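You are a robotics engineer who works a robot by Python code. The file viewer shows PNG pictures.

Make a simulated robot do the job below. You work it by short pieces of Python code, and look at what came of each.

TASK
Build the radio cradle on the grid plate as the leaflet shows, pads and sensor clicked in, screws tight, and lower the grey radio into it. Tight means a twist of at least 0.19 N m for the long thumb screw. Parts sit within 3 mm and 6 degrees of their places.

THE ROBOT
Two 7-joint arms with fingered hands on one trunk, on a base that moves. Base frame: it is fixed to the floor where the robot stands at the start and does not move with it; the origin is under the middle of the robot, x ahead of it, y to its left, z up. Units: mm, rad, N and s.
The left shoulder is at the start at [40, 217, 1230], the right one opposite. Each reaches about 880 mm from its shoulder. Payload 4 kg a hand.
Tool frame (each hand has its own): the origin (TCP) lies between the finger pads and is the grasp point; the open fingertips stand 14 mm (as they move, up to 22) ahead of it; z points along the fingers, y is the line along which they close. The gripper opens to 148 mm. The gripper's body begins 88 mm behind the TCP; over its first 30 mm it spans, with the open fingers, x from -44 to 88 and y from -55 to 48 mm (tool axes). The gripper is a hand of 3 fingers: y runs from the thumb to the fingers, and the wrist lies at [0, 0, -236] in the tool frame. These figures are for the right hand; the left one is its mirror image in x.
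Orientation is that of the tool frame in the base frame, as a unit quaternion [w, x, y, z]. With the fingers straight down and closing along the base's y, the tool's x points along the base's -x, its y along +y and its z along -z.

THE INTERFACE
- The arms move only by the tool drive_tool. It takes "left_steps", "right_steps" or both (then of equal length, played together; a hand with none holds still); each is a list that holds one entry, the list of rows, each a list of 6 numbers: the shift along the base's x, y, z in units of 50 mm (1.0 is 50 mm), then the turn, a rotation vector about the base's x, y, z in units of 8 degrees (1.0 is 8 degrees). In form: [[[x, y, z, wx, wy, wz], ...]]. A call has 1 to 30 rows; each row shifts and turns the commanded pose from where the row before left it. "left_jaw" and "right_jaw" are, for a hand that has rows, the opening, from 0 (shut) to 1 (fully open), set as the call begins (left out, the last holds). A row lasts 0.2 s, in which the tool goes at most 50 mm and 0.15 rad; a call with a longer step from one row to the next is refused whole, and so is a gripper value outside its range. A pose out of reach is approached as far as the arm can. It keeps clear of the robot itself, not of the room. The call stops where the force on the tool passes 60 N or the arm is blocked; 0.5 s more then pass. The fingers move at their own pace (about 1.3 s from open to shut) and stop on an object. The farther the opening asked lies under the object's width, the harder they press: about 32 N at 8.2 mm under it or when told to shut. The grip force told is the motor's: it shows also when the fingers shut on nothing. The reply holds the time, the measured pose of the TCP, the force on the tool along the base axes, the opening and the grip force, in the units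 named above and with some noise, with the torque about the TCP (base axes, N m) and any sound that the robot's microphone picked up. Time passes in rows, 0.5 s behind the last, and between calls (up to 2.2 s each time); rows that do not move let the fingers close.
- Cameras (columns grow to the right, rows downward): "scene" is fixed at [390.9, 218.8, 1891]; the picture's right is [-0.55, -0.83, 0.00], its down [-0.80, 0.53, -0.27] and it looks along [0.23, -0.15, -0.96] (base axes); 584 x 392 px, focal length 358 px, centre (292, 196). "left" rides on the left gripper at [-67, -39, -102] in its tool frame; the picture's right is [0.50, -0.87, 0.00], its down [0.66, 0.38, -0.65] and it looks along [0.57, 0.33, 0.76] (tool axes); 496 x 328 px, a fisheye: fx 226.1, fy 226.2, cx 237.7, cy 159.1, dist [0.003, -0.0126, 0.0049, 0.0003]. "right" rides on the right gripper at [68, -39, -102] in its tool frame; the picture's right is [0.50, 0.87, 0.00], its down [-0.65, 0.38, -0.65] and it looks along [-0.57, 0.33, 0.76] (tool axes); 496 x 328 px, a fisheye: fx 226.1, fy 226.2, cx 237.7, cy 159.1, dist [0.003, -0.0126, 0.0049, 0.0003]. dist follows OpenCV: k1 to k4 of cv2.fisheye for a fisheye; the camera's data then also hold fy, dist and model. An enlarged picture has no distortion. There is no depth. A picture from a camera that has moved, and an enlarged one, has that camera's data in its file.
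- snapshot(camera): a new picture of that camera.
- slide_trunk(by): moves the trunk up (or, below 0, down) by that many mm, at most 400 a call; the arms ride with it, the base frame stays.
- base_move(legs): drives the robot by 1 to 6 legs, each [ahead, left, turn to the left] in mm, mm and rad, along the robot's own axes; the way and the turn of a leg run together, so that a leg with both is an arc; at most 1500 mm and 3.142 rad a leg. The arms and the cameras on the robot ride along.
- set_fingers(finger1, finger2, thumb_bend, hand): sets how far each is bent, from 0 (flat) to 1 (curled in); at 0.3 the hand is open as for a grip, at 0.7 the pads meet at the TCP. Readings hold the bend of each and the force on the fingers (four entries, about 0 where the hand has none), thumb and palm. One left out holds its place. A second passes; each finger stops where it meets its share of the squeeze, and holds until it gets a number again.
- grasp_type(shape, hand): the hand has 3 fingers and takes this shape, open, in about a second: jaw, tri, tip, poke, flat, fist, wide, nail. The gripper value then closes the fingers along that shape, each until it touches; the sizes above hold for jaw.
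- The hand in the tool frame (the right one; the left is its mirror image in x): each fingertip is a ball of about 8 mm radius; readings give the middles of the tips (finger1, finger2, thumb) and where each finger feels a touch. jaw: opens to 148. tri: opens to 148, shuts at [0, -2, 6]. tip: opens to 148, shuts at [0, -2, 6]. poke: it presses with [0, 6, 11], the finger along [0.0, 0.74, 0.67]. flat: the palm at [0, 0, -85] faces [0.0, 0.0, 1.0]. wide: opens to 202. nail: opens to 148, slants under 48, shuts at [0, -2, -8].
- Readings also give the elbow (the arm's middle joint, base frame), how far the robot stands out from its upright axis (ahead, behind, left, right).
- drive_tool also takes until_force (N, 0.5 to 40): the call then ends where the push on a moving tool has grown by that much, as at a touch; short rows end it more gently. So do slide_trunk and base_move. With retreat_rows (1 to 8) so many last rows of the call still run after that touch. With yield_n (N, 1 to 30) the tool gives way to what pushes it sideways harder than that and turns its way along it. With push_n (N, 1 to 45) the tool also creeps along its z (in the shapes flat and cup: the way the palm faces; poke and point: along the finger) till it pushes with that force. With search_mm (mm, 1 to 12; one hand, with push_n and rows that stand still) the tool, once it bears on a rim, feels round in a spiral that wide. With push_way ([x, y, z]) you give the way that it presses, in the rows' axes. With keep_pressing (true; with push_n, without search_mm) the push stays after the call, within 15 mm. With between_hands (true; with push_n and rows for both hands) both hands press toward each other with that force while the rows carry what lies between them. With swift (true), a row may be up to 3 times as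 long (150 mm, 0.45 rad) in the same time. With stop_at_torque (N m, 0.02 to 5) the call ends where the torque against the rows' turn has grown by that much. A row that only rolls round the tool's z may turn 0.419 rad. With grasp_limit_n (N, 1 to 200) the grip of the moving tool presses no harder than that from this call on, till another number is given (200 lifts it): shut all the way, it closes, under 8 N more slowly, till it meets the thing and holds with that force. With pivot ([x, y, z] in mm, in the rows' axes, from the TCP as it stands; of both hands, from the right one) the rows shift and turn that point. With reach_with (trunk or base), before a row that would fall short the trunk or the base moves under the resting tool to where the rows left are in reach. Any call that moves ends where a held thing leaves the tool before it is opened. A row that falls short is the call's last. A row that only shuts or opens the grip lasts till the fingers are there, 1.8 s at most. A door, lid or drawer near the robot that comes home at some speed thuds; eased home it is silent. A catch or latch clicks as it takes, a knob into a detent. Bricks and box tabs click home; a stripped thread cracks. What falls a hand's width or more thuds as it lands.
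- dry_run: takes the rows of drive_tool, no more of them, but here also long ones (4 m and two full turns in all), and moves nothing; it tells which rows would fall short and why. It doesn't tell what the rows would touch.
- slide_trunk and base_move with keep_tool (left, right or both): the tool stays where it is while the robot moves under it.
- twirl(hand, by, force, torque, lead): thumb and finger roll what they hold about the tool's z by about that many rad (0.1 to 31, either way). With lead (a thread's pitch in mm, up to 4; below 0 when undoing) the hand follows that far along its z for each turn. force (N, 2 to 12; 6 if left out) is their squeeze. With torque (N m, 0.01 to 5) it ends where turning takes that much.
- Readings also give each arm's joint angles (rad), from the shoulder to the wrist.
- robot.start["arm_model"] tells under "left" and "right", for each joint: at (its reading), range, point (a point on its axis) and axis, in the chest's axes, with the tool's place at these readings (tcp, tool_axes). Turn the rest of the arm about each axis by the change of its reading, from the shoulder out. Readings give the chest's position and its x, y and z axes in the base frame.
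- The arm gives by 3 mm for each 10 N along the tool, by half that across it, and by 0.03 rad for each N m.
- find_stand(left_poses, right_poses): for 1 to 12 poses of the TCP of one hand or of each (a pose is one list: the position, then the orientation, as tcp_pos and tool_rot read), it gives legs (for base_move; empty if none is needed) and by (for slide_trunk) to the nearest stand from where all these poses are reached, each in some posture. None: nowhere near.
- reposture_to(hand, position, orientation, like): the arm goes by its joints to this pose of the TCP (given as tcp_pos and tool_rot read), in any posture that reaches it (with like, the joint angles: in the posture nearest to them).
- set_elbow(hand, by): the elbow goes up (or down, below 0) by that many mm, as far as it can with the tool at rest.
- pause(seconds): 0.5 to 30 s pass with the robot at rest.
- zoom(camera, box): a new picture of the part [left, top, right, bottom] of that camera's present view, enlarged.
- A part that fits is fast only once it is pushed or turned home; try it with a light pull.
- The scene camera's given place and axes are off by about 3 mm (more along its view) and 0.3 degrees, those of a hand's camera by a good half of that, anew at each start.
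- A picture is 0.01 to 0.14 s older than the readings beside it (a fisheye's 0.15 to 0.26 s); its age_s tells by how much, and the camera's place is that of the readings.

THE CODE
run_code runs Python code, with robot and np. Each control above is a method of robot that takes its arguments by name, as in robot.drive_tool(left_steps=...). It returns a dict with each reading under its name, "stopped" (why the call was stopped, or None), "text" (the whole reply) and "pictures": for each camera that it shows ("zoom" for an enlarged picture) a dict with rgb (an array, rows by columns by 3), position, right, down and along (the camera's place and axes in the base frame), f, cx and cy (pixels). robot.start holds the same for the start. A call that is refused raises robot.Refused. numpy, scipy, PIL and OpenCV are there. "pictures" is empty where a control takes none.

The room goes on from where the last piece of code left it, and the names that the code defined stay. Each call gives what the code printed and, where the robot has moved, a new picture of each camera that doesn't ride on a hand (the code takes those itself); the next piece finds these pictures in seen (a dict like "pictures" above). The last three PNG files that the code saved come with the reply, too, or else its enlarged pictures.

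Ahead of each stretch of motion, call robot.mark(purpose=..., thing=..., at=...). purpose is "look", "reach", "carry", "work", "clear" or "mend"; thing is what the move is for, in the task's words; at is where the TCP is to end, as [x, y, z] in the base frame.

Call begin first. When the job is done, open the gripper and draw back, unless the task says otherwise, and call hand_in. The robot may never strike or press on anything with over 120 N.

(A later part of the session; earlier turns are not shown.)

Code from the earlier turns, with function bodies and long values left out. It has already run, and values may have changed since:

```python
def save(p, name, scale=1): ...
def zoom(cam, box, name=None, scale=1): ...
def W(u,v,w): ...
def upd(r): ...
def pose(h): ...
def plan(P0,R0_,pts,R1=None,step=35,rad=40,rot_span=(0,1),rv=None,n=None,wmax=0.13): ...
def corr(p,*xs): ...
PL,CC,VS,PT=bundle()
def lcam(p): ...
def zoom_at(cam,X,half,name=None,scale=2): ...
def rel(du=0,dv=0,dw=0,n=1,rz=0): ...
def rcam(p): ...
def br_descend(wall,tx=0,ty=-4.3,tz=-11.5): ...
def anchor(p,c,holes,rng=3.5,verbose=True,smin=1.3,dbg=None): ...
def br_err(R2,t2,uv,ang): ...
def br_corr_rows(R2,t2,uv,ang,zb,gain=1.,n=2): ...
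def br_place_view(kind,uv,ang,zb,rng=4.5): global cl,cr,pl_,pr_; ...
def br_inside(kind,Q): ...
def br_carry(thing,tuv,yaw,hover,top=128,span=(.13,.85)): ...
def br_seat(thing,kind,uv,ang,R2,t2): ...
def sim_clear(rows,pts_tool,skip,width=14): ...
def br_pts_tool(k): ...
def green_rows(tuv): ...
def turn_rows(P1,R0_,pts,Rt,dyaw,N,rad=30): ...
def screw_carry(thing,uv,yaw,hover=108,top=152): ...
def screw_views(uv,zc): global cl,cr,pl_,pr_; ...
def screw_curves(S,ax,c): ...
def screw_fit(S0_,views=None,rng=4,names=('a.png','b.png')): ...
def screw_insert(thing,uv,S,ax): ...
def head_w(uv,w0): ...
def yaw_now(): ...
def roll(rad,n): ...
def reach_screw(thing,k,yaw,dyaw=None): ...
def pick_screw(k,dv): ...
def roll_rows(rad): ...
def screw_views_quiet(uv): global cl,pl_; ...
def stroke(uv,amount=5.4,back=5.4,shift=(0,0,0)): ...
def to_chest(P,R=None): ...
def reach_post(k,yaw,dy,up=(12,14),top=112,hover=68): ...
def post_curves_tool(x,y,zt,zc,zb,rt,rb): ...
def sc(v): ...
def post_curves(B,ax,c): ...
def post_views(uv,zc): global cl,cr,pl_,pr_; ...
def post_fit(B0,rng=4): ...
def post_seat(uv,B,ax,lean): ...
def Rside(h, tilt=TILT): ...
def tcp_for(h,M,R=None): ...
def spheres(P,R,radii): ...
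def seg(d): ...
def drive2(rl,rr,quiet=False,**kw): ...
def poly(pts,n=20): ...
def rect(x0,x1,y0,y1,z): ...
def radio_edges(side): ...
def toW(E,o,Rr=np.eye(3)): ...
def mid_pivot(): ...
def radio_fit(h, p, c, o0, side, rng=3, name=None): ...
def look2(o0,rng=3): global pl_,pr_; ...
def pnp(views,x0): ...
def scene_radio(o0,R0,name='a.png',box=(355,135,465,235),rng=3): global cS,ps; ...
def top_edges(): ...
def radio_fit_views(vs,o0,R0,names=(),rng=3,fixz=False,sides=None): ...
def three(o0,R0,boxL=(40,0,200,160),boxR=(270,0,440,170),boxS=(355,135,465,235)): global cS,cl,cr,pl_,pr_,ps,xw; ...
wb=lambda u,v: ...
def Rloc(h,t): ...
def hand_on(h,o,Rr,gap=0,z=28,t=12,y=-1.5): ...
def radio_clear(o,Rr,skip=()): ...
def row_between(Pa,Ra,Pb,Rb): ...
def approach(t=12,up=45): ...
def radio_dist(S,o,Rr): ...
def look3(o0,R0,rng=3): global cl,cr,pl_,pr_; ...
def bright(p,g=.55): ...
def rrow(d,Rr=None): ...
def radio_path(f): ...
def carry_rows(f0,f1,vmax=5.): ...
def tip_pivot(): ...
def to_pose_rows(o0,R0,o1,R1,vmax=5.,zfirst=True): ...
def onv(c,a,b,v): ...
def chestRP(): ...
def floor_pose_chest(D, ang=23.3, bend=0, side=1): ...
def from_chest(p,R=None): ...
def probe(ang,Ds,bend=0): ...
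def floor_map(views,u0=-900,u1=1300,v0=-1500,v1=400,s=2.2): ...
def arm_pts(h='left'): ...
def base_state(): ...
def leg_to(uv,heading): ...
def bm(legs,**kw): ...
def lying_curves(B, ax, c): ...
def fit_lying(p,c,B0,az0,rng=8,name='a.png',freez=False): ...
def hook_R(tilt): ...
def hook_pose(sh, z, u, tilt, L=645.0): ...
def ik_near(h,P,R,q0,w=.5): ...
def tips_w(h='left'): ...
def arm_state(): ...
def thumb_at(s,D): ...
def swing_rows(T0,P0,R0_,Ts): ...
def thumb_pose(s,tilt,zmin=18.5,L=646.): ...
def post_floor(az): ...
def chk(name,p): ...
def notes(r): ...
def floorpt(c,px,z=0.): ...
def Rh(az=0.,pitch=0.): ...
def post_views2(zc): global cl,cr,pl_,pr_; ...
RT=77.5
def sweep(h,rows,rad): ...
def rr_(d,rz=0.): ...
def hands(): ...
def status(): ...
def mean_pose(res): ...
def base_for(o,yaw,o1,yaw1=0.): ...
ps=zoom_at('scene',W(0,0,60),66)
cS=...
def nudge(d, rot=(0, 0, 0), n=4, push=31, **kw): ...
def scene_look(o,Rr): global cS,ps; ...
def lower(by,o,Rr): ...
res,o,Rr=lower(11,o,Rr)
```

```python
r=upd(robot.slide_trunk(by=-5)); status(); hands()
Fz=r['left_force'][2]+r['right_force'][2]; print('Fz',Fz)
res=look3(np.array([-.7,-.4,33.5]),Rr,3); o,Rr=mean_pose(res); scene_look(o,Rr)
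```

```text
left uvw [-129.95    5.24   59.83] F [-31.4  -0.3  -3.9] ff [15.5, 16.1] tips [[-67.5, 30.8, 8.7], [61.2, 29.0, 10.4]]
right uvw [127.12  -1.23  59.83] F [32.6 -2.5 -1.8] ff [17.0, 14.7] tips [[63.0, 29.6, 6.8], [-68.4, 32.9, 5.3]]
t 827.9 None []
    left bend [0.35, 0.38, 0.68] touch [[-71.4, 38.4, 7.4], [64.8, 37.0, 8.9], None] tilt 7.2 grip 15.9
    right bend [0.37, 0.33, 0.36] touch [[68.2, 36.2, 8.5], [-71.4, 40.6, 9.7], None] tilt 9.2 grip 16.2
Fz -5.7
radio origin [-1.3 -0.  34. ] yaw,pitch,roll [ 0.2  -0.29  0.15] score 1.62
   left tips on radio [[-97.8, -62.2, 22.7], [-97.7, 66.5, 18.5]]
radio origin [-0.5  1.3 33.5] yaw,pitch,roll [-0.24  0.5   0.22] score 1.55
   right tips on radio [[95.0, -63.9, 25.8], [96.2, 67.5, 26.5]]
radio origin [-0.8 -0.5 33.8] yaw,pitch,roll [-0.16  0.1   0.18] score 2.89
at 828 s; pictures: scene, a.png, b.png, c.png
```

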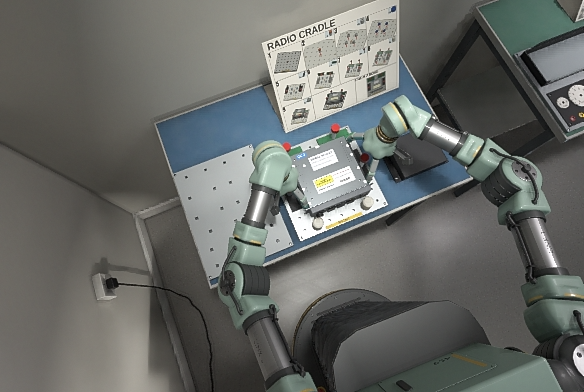

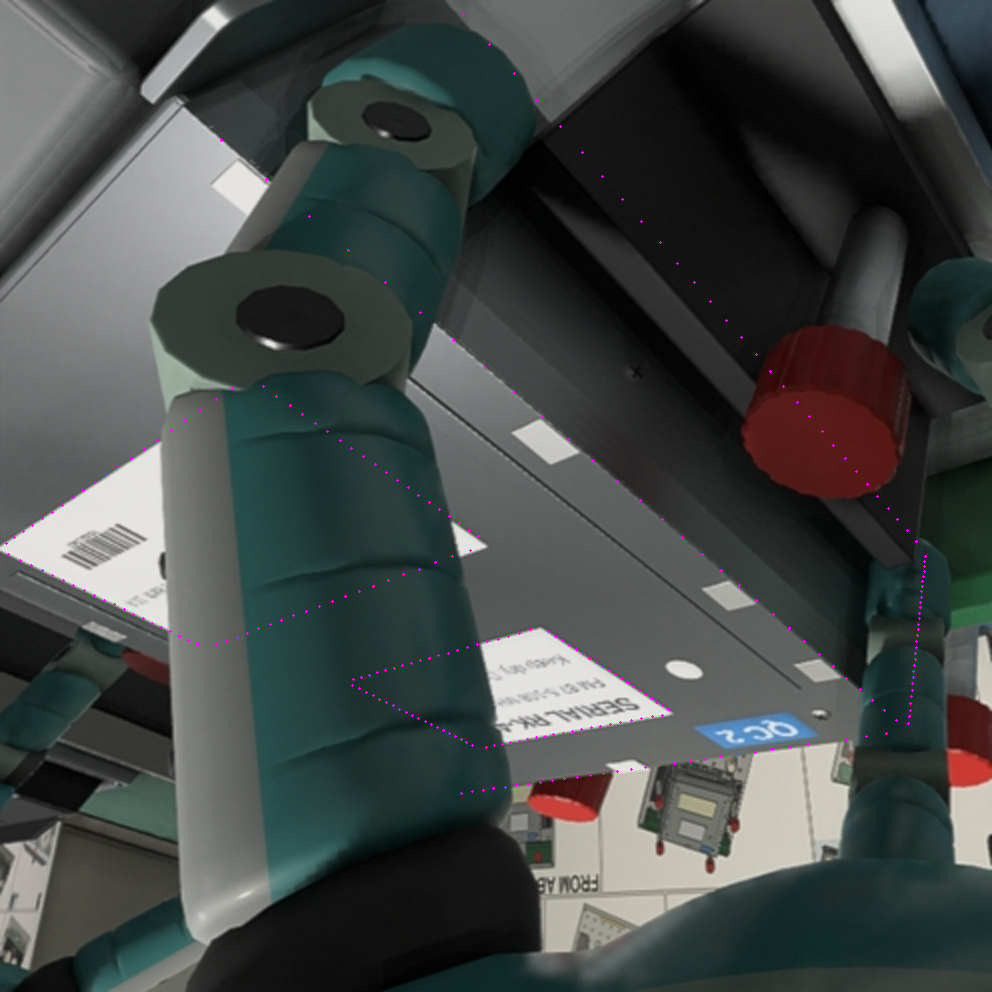

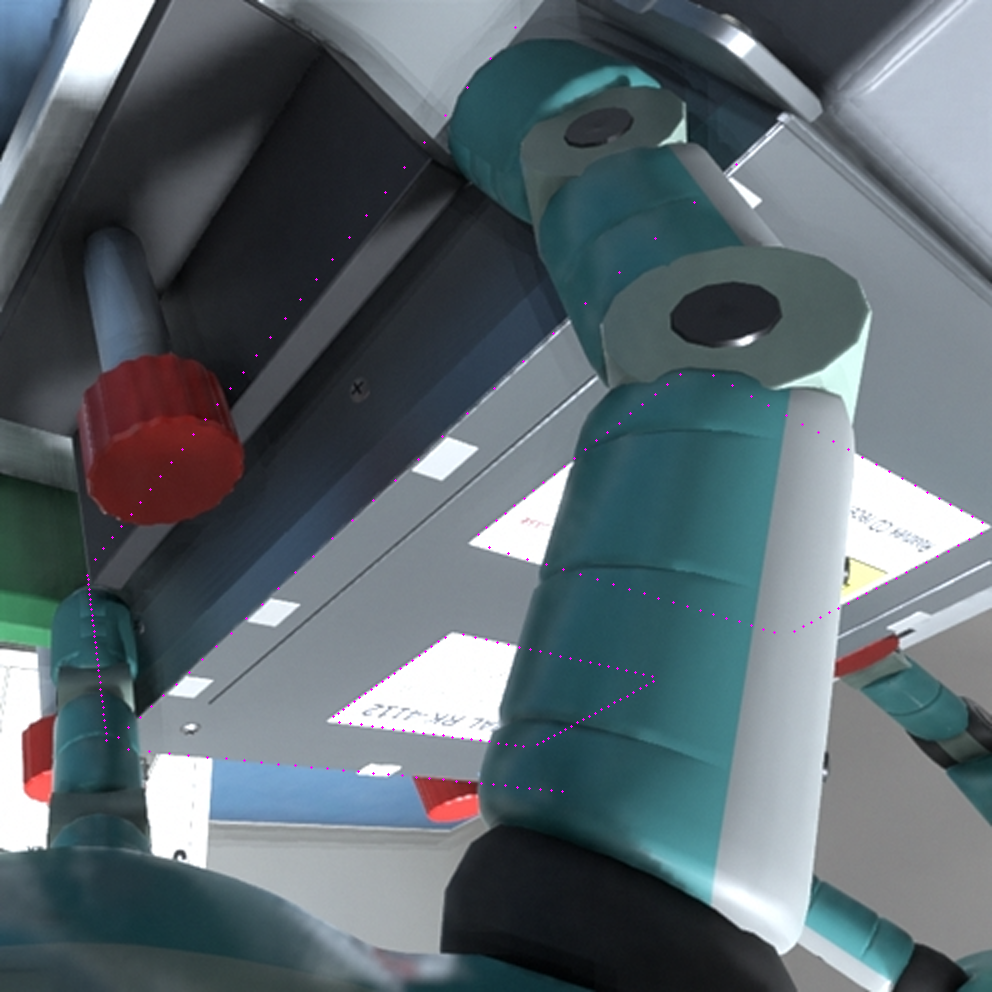

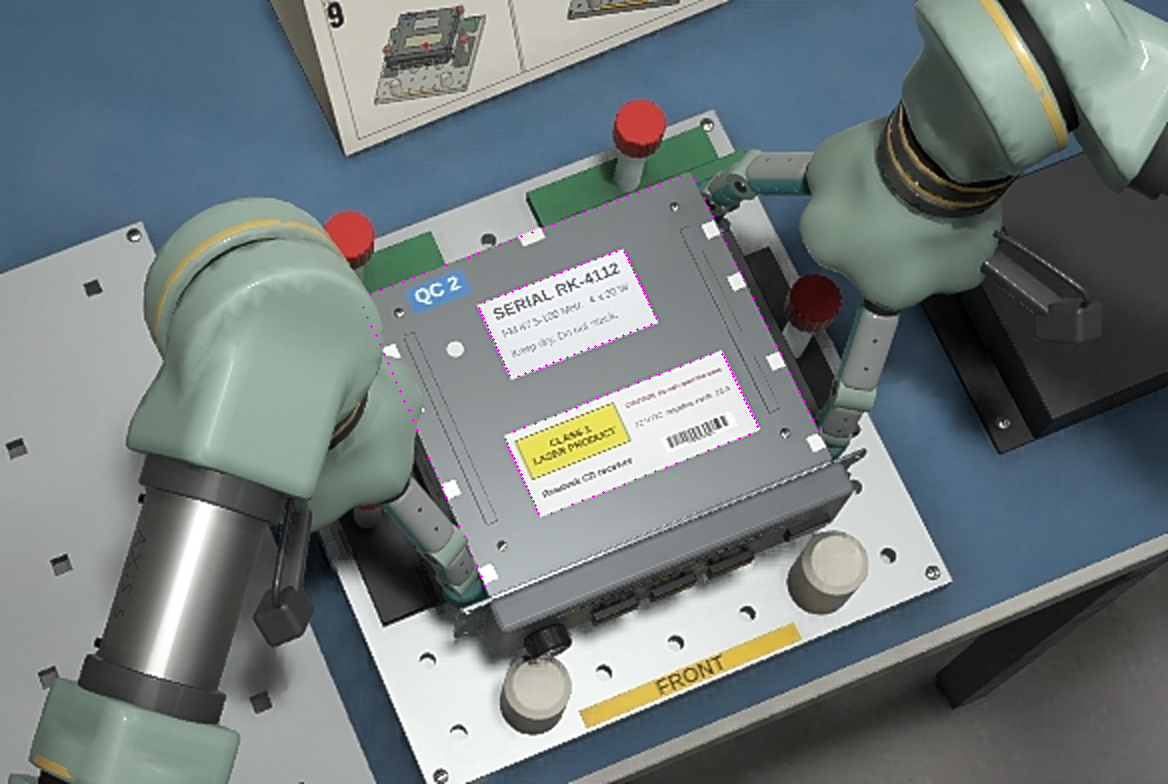

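```python
r=upd(robot.slide_trunk(by=-2.5)); status()
robot.mark(purpose='clear',thing='grey radio',at=W(-190,-60,200).tolist())
r=drive2(rel(-12,0,0,4)+rel(-10,0,0,2),rel(12,0,0,4)+rel(10,0,0,2)); hands()
oV,RV=scene_look(np.array([-.8,-.5,33.8]),np.eye(3))
```

```text
left uvw [-129.87    5.35   59.53] F [-32.7  -0.7  -0.4] ff [16.2, 16.7] tips [[-67.5, 30.8, 8.7], [61.2, 29.0, 10.4]]
right uvw [127.12  -1.23  59.53] F [32.3 -1.4  0.8] ff [17.1, 15.3] tips [[63.0, 29.6, 6.8], [-68.4, 32.9, 5.3]]
t 828.8 None []
left uvw [-134.      1.4    60.53] F [-5.23 -1.41 -1.  ] T [-0.07  0.06 -0.01] ff [2.2, 3.0, 0.0, 0.0, 0.0, 0.0] tips [[-64.5, 36.7, 5.5], [74.0, 37.8, 2.7], [0.4, -13.4, 5.7]]
right uvw [133.17  -2.51  61.73] F [2.81 2.88 1.5 ] T [-0.07  0.02  0.16] ff [3.4, 2.9, 0.1, 0.0, 0.0, 0.0] tips [[66.5, 35.8, 8.6], [-64.9, 36.0, 8.1], [0.1, -72.6, 5.7]]
t 830.4 None
   > left_touch: [[-67.3, 43.6, 11.7], [76.4, 45.6, 9.3], -]
   > right_touch: [[69.5, 43.1, 14.9], [-59.2, 35.0, 8.7], -]
   > stops so far: 2
    left bend [0.34, 0.3, 0.68] touch [[-67.3, 43.6, 11.7], [76.4, 45.6, 9.3], None] tilt 8.9 grip 2.7
    right bend [0.33, 0.34, 0.34] touch [[69.5, 43.1, 14.9], [-59.2, 35.0, 8.7], None] tilt 10.3 grip 3.0
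radio origin [-0.1 -0.3 33.8] yaw,pitch,roll [-0.95  0.    0.  ] score 3.08
at 830 s; pictures: scene, c.png
```

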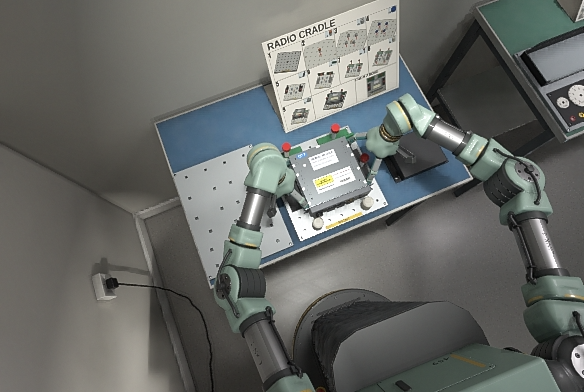

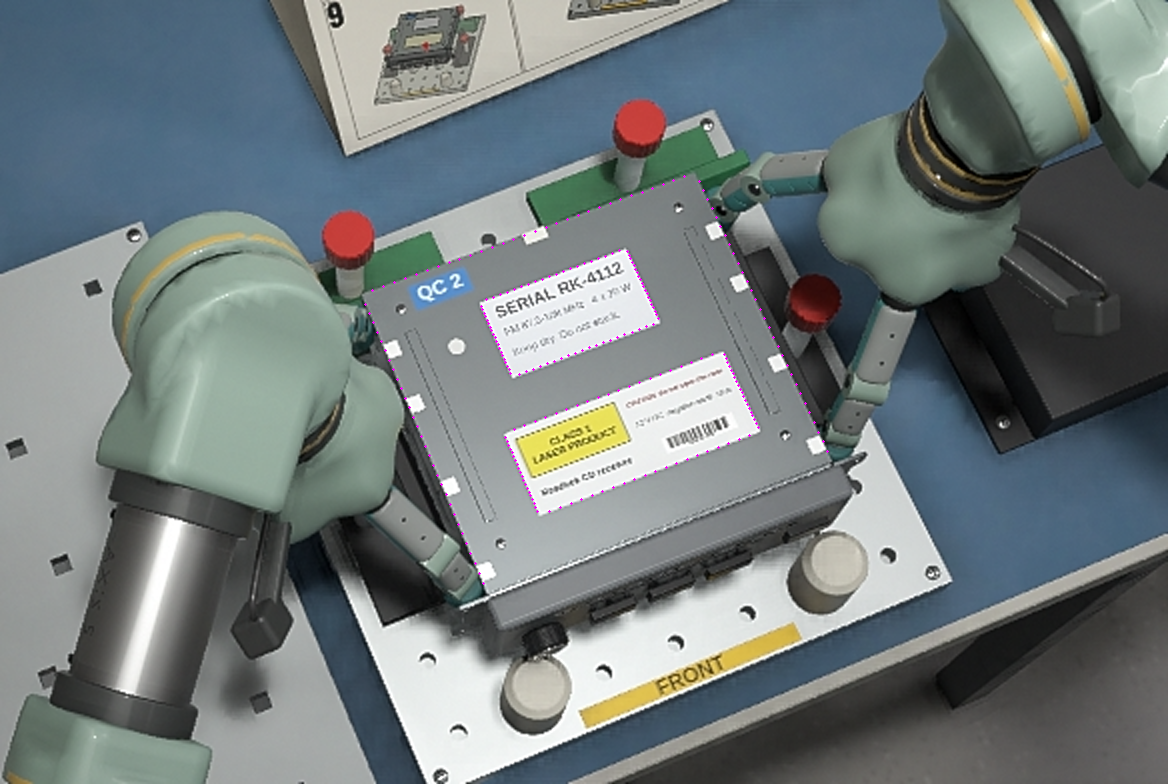

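```python
r=drive2(rel(-5,.5,0)+rel(-6,0,.5)+rel(-6,0,2),rel(5,1.5,0)+rel(6,1,.5)+rel(6,0,2)); hands()
oV,RV=scene_look(oV,RV)
```

```text
left uvw [-148.23    2.32   64.23] F [-0.05 -1.33  0.6 ] T [0.02 0.   0.02] ff [0.1, 0.1, 0.1, 0.0, 0.1, 0.0] tips [[-68.5, 39.5, 5.7], [63.8, 36.6, 8.0], [0.4, -13.4, 5.7]]
right uvw [147.67  -1.14  62.73] F [-0.55  0.2  -0.4 ] T [ 0.04 -0.01  0.02] ff [0.0, 0.0, 0.0, 0.1, 0.0, 0.0] tips [[68.0, 37.9, 7.7], [-69.3, 40.2, 6.0], [0.3, -71.3, 6.2]]
t 831.8 stopped in row 3 (left hand): the held thing left the tool; the commanded pose is now the measured one
   > stops so far: 2
   > stopped in row 3 (left hand): the held thing left the tool; the commanded pose is now the measured one
    left bend [0.32, 0.34, 0.68] touch [[-67.3, 43.6, 11.7], [76.4, 45.6, 9.3], None] tilt 9.4 grip 0.1
    right bend [0.32, 0.32, 0.34] touch [[69.5, 43.1, 14.9], [-59.2, 35.0, 8.7], None] tilt 10.4 grip 0.0
radio origin [-0.3 -0.4 33.8] yaw,pitch,roll [-0.99  0.    0.  ] score 3.1
at 832 s; pictures: scene, c.png
```

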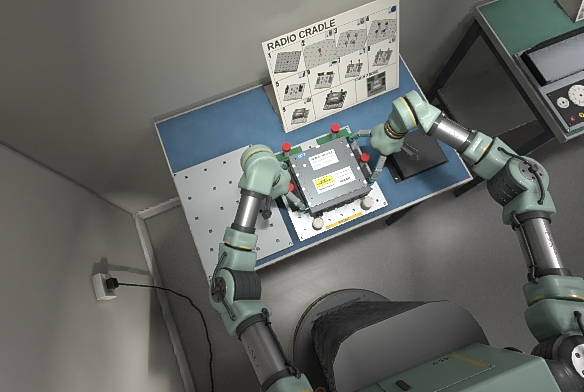

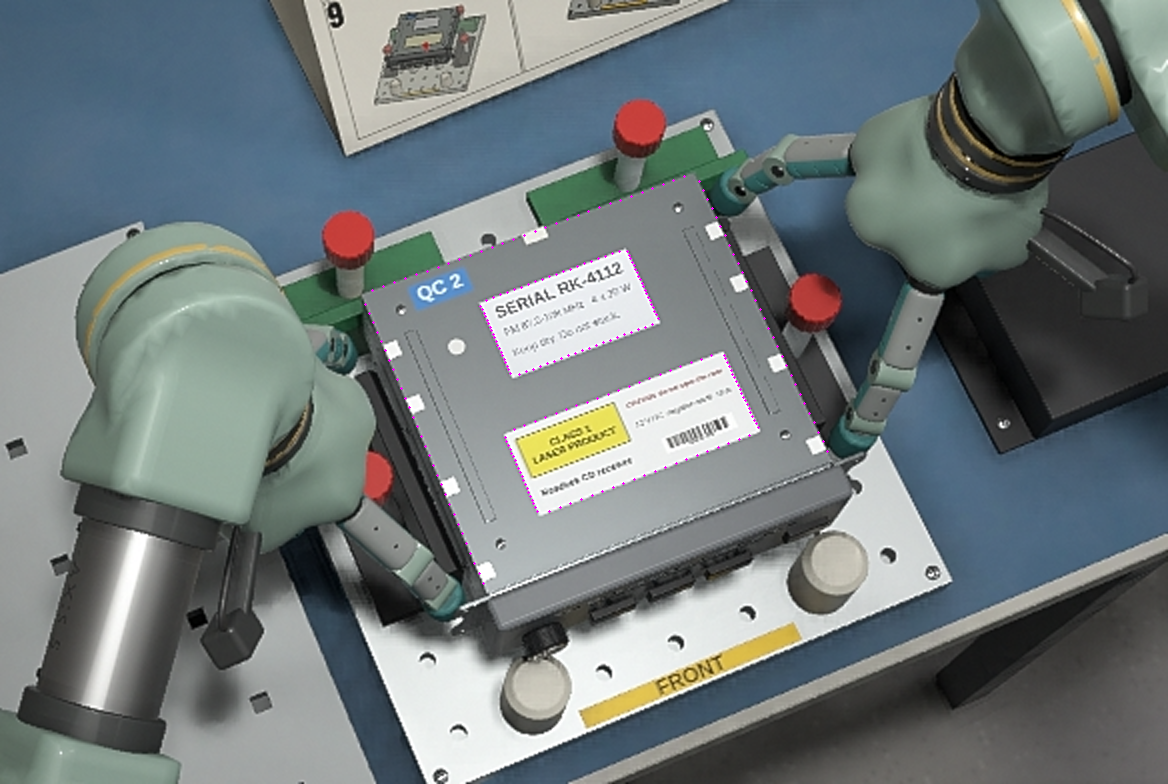

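```python
PL,RL=pose('left'); PR_,RR_2=pose('right')
rowsL=plan(PL,RL,[W(-158,3,125),W(-235,-75,200)],rad=30,n=8)
rowsR=plan(PR_,RR_2,[W(158,1,125),W(235,-75,200)],rad=30,n=8)
print(sweep('left',rowsL,(RT,RT,40))[0],sweep('right',rowsR,(RT,RT,RT))[0])
robot.mark(purpose='clear',thing='grey radio',at=W(-235,-75,200).tolist())
r=drive2(rowsL,rowsR,left_jaw=0.94,right_jaw=0.94)
oV,RV=scene_look(oV,RV); save(ps,'c.png',2)
pl_=zoom_at('left',W(0,0,40),90); save(bright(pl_,.7),'a.png',2)
pr_=zoom_at('right',W(0,0,40),90); save(bright(pr_,.7),'b.png',2)
```

```text
(np.float64(17.4), 'blk1') (np.float64(17.2), 'blk2')
left uvw [-234.24  -75.05  198.33] F [0.28 0.66 0.3 ] T [ 0.02 -0.04  0.02] ff [0.0, 0.0, 0.1, 0.1, 0.0, 0.0] tips [[-67.4, 38.8, 6.4], [66.5, 39.0, 5.2], [-0.3, -78.2, 6.0]]
right uvw [236.53 -74.86 199.03] F [ 0.53 -0.1   0.4 ] T [-0.01 -0.    0.03] ff [0.0, 0.0, 0.0, 0.0, 0.0, 0.0] tips [[67.5, 37.6, 6.8], [-67.4, 38.4, 6.3], [0.4, -77.8, 6.2]]
t 834.5 None
   > stops so far: 2
radio origin [-0.3 -0.4 33.8] yaw,pitch,roll [-1.04  0.    0.  ] score 3.09
at 835 s; pictures: scene, c.png, a.png, b.png
```

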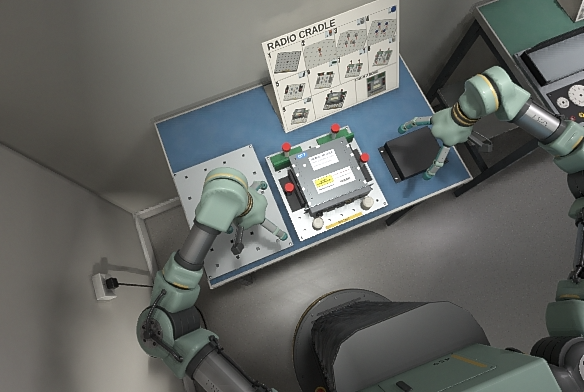

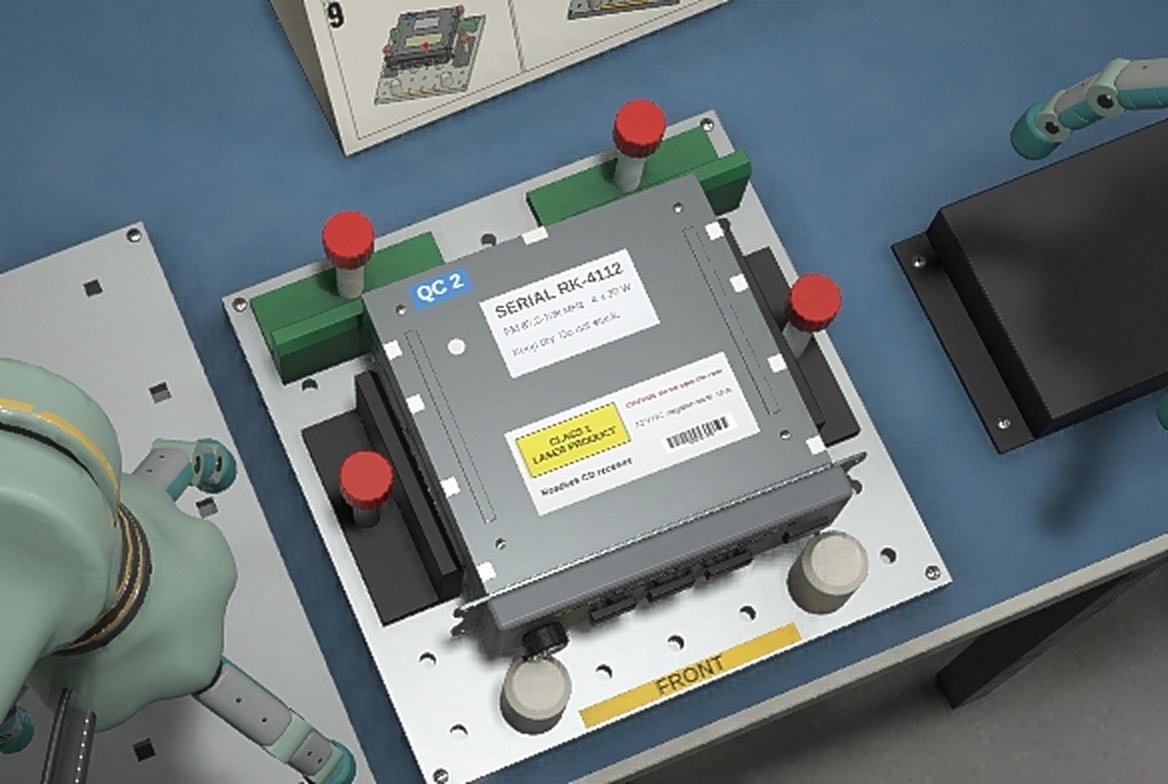

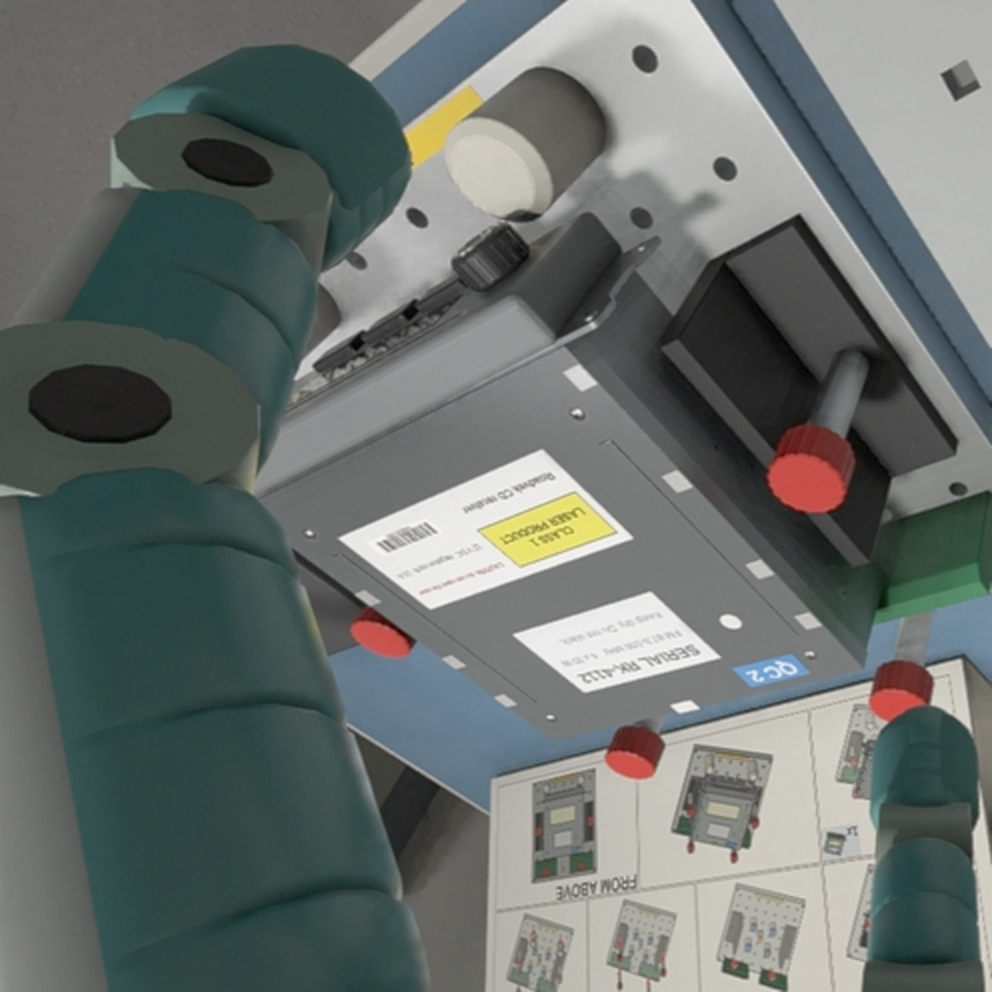

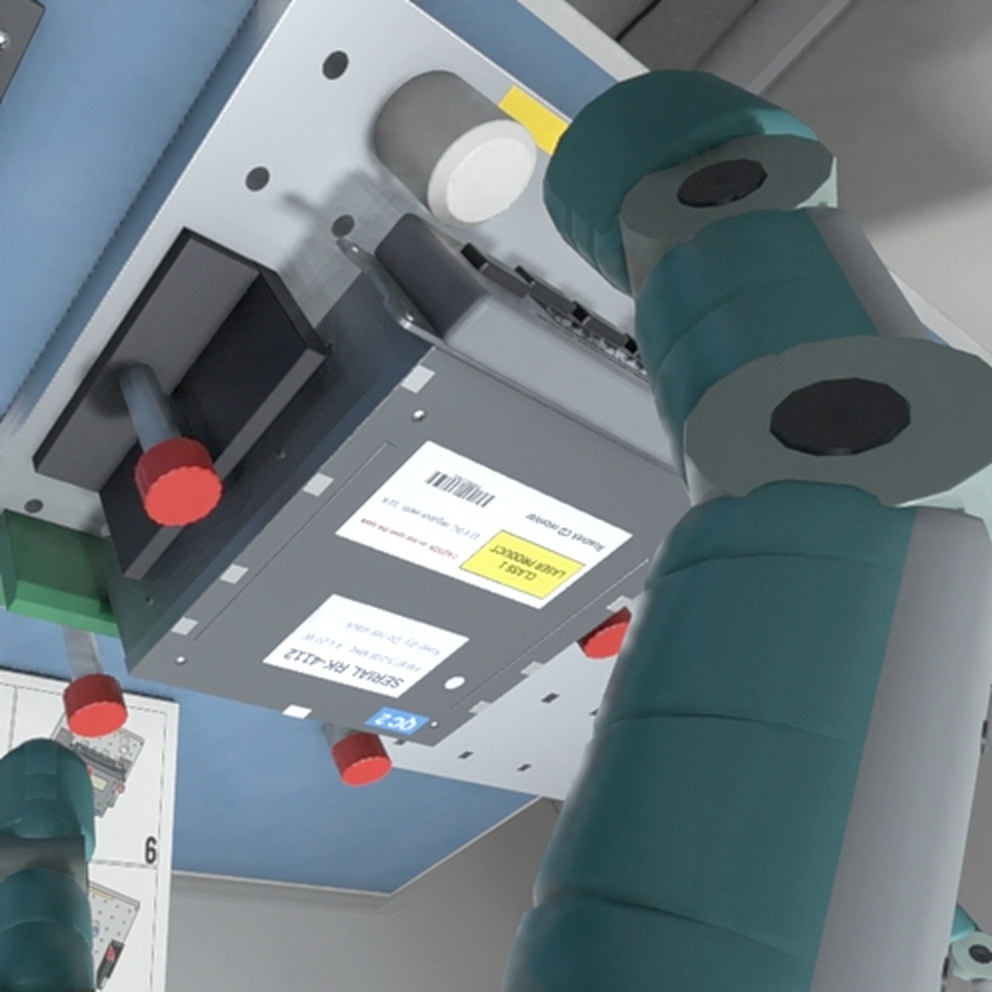

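```python
pwl=zoom_at('left',W(-90,-70,10),80); cwl,xl=anchor(pwl,lcam(pwl),[(-3,-3),(-3,-2),(-2,-2),(-1,-3),(0,-3),(-3,2)],rng=5,smin=1.0)
pwr=zoom_at('right',W(90,-70,10),80); cwr,xr=anchor(pwr,rcam(pwr),[(3,-3),(3,-2),(2,-2),(3,2),(1,-3)],rng=5,smin=1.0)
A=zoom_at('left',W(0,0,60),80); Bv=zoom_at('right',W(0,0,60),80)
o3,R3=radio_fit_views([(A,corr(lcam(A),xl)),(Bv,corr(rcam(Bv),xr)),(ps,cS)],np.array([-.3,-.4,33.8]),RV,names=['x1.png','x2.png','x3.png'],rng=1.5)
for uv,h,xx,cf in(((-80,-120),'left',xl,lcam),((80,-120),'right',xr,rcam)):
    pl_=zoom_at(h,W(*uv,22),35); cl=corr(cf(pl_),xx)
    pr_=zoom_at('scene',W(uv[0]*.6,-110,20),33); cr,_=anchor(pr_,corr(pr_,CC['scene']),[(i,-3) for i in(-3,-1,0,1,3)]+[(-3,-2),(3,-2)],smin=.8,verbose=False)
    post_fit(W(*uv,0),rng=2)
z1=zoom('scene',[318,60,402,116]); save(z1,'a.png',2)
z2=zoom_at('left',W(90,290,40),40); save(z2,'b.png',2)
```

```text
anchor 5 / 6 cam shift uvw [ 0.46 -0.92 -0.41] rot [ 0.02  0.05 -0.  ] med px 0.09538716516405543
 anchor 4 / 5 cam shift uvw [ 0.59  0.38 -0.41] rot [ 0.01 -0.05  0.03] med px 0.04333672521233112
radio origin [ 0.2  0.1 33.5] yaw,pitch,roll [-0.99  0.02  0.29] score 3.05
base [ -80.03 -120.34    0.57] lean deg [-0.07 -0.55] peg tip [ -80.02 -120.26   -8.43] score 5.16
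base [  80.63 -119.8     0.12] lean deg [-0.2 -0.2] peg tip [  80.66 -119.77   -8.88] score 5.15
at 835 s; pictures: x3.png, a.png, b.png
```

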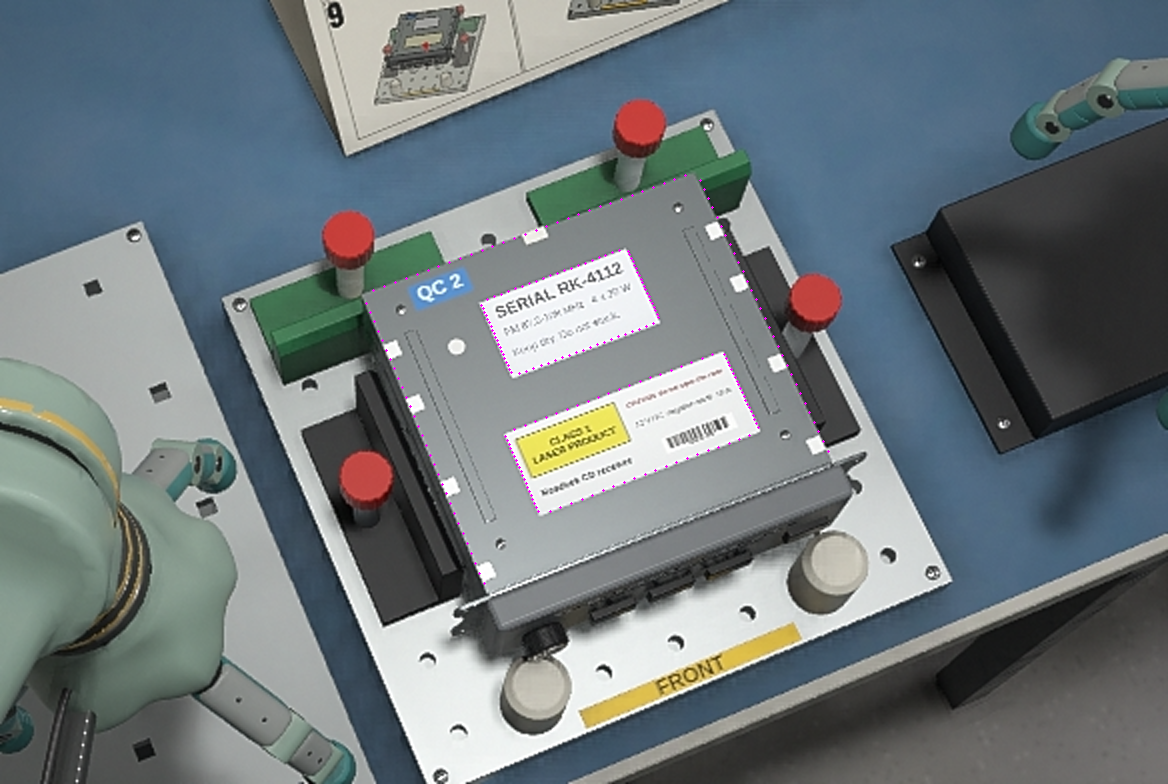

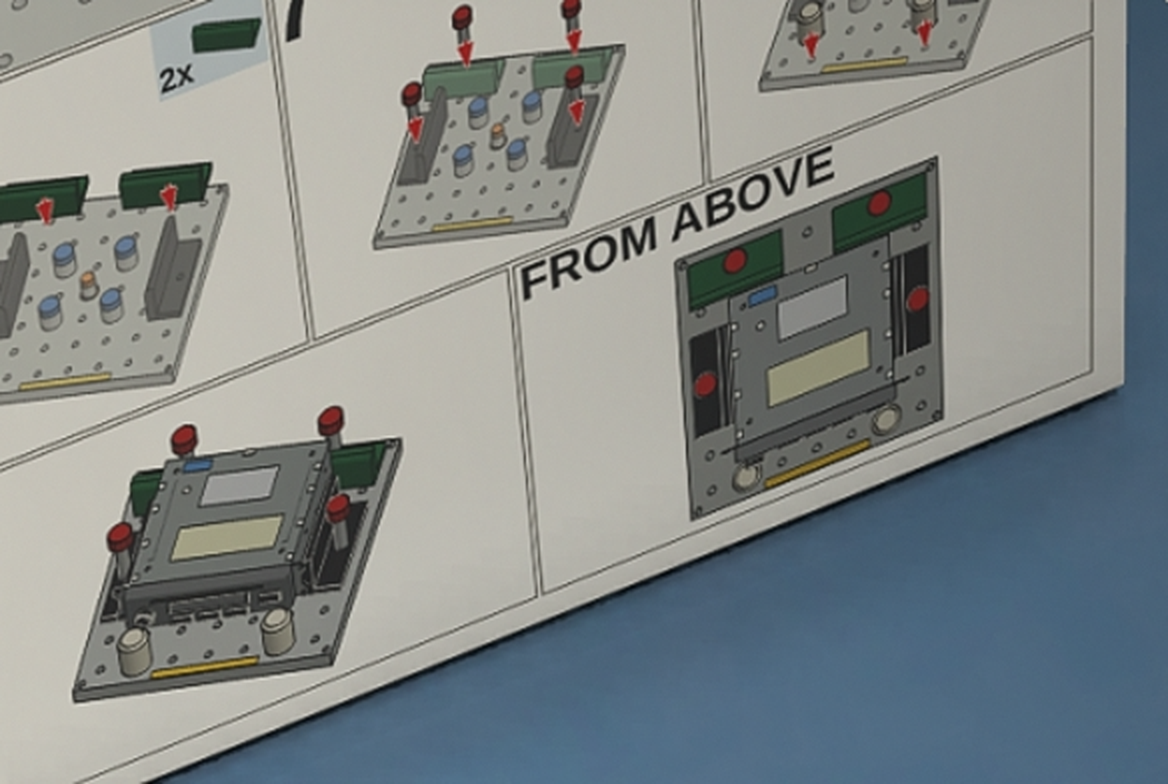

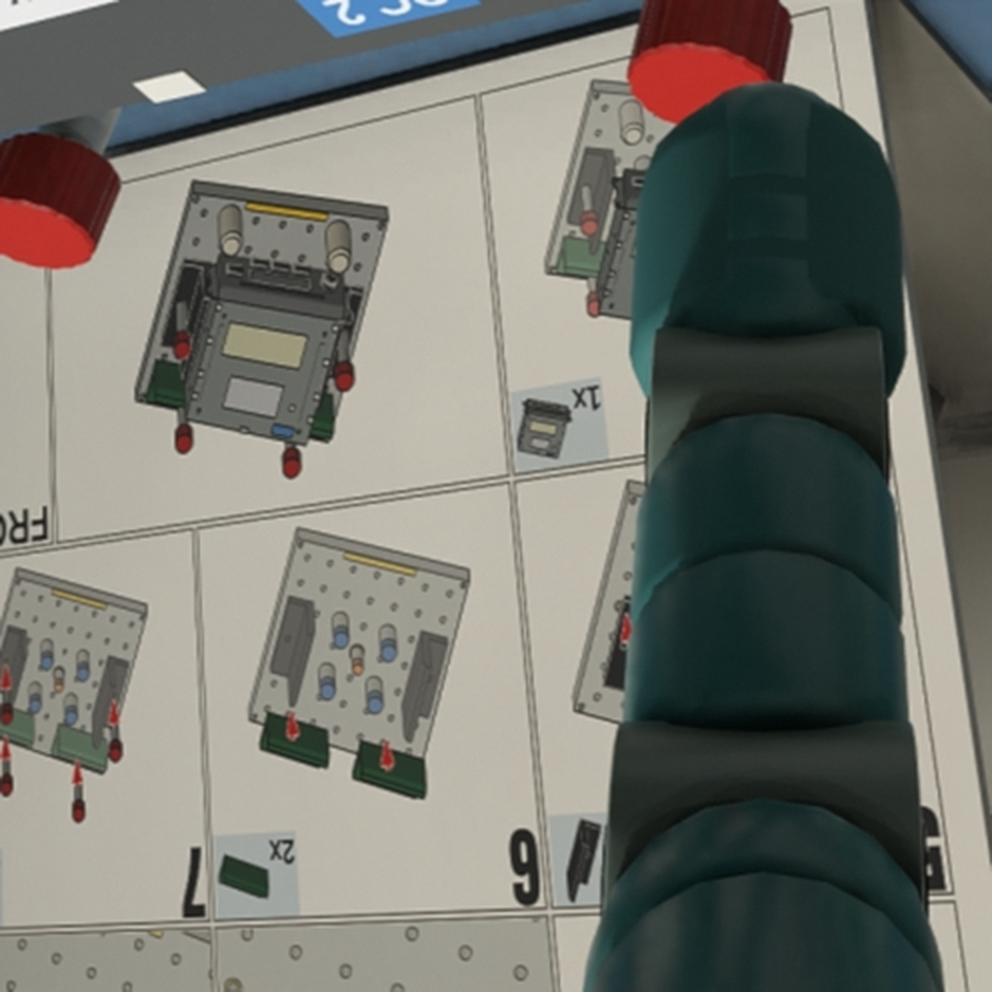

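Request:
hand_in()

```text
Handed in.
```

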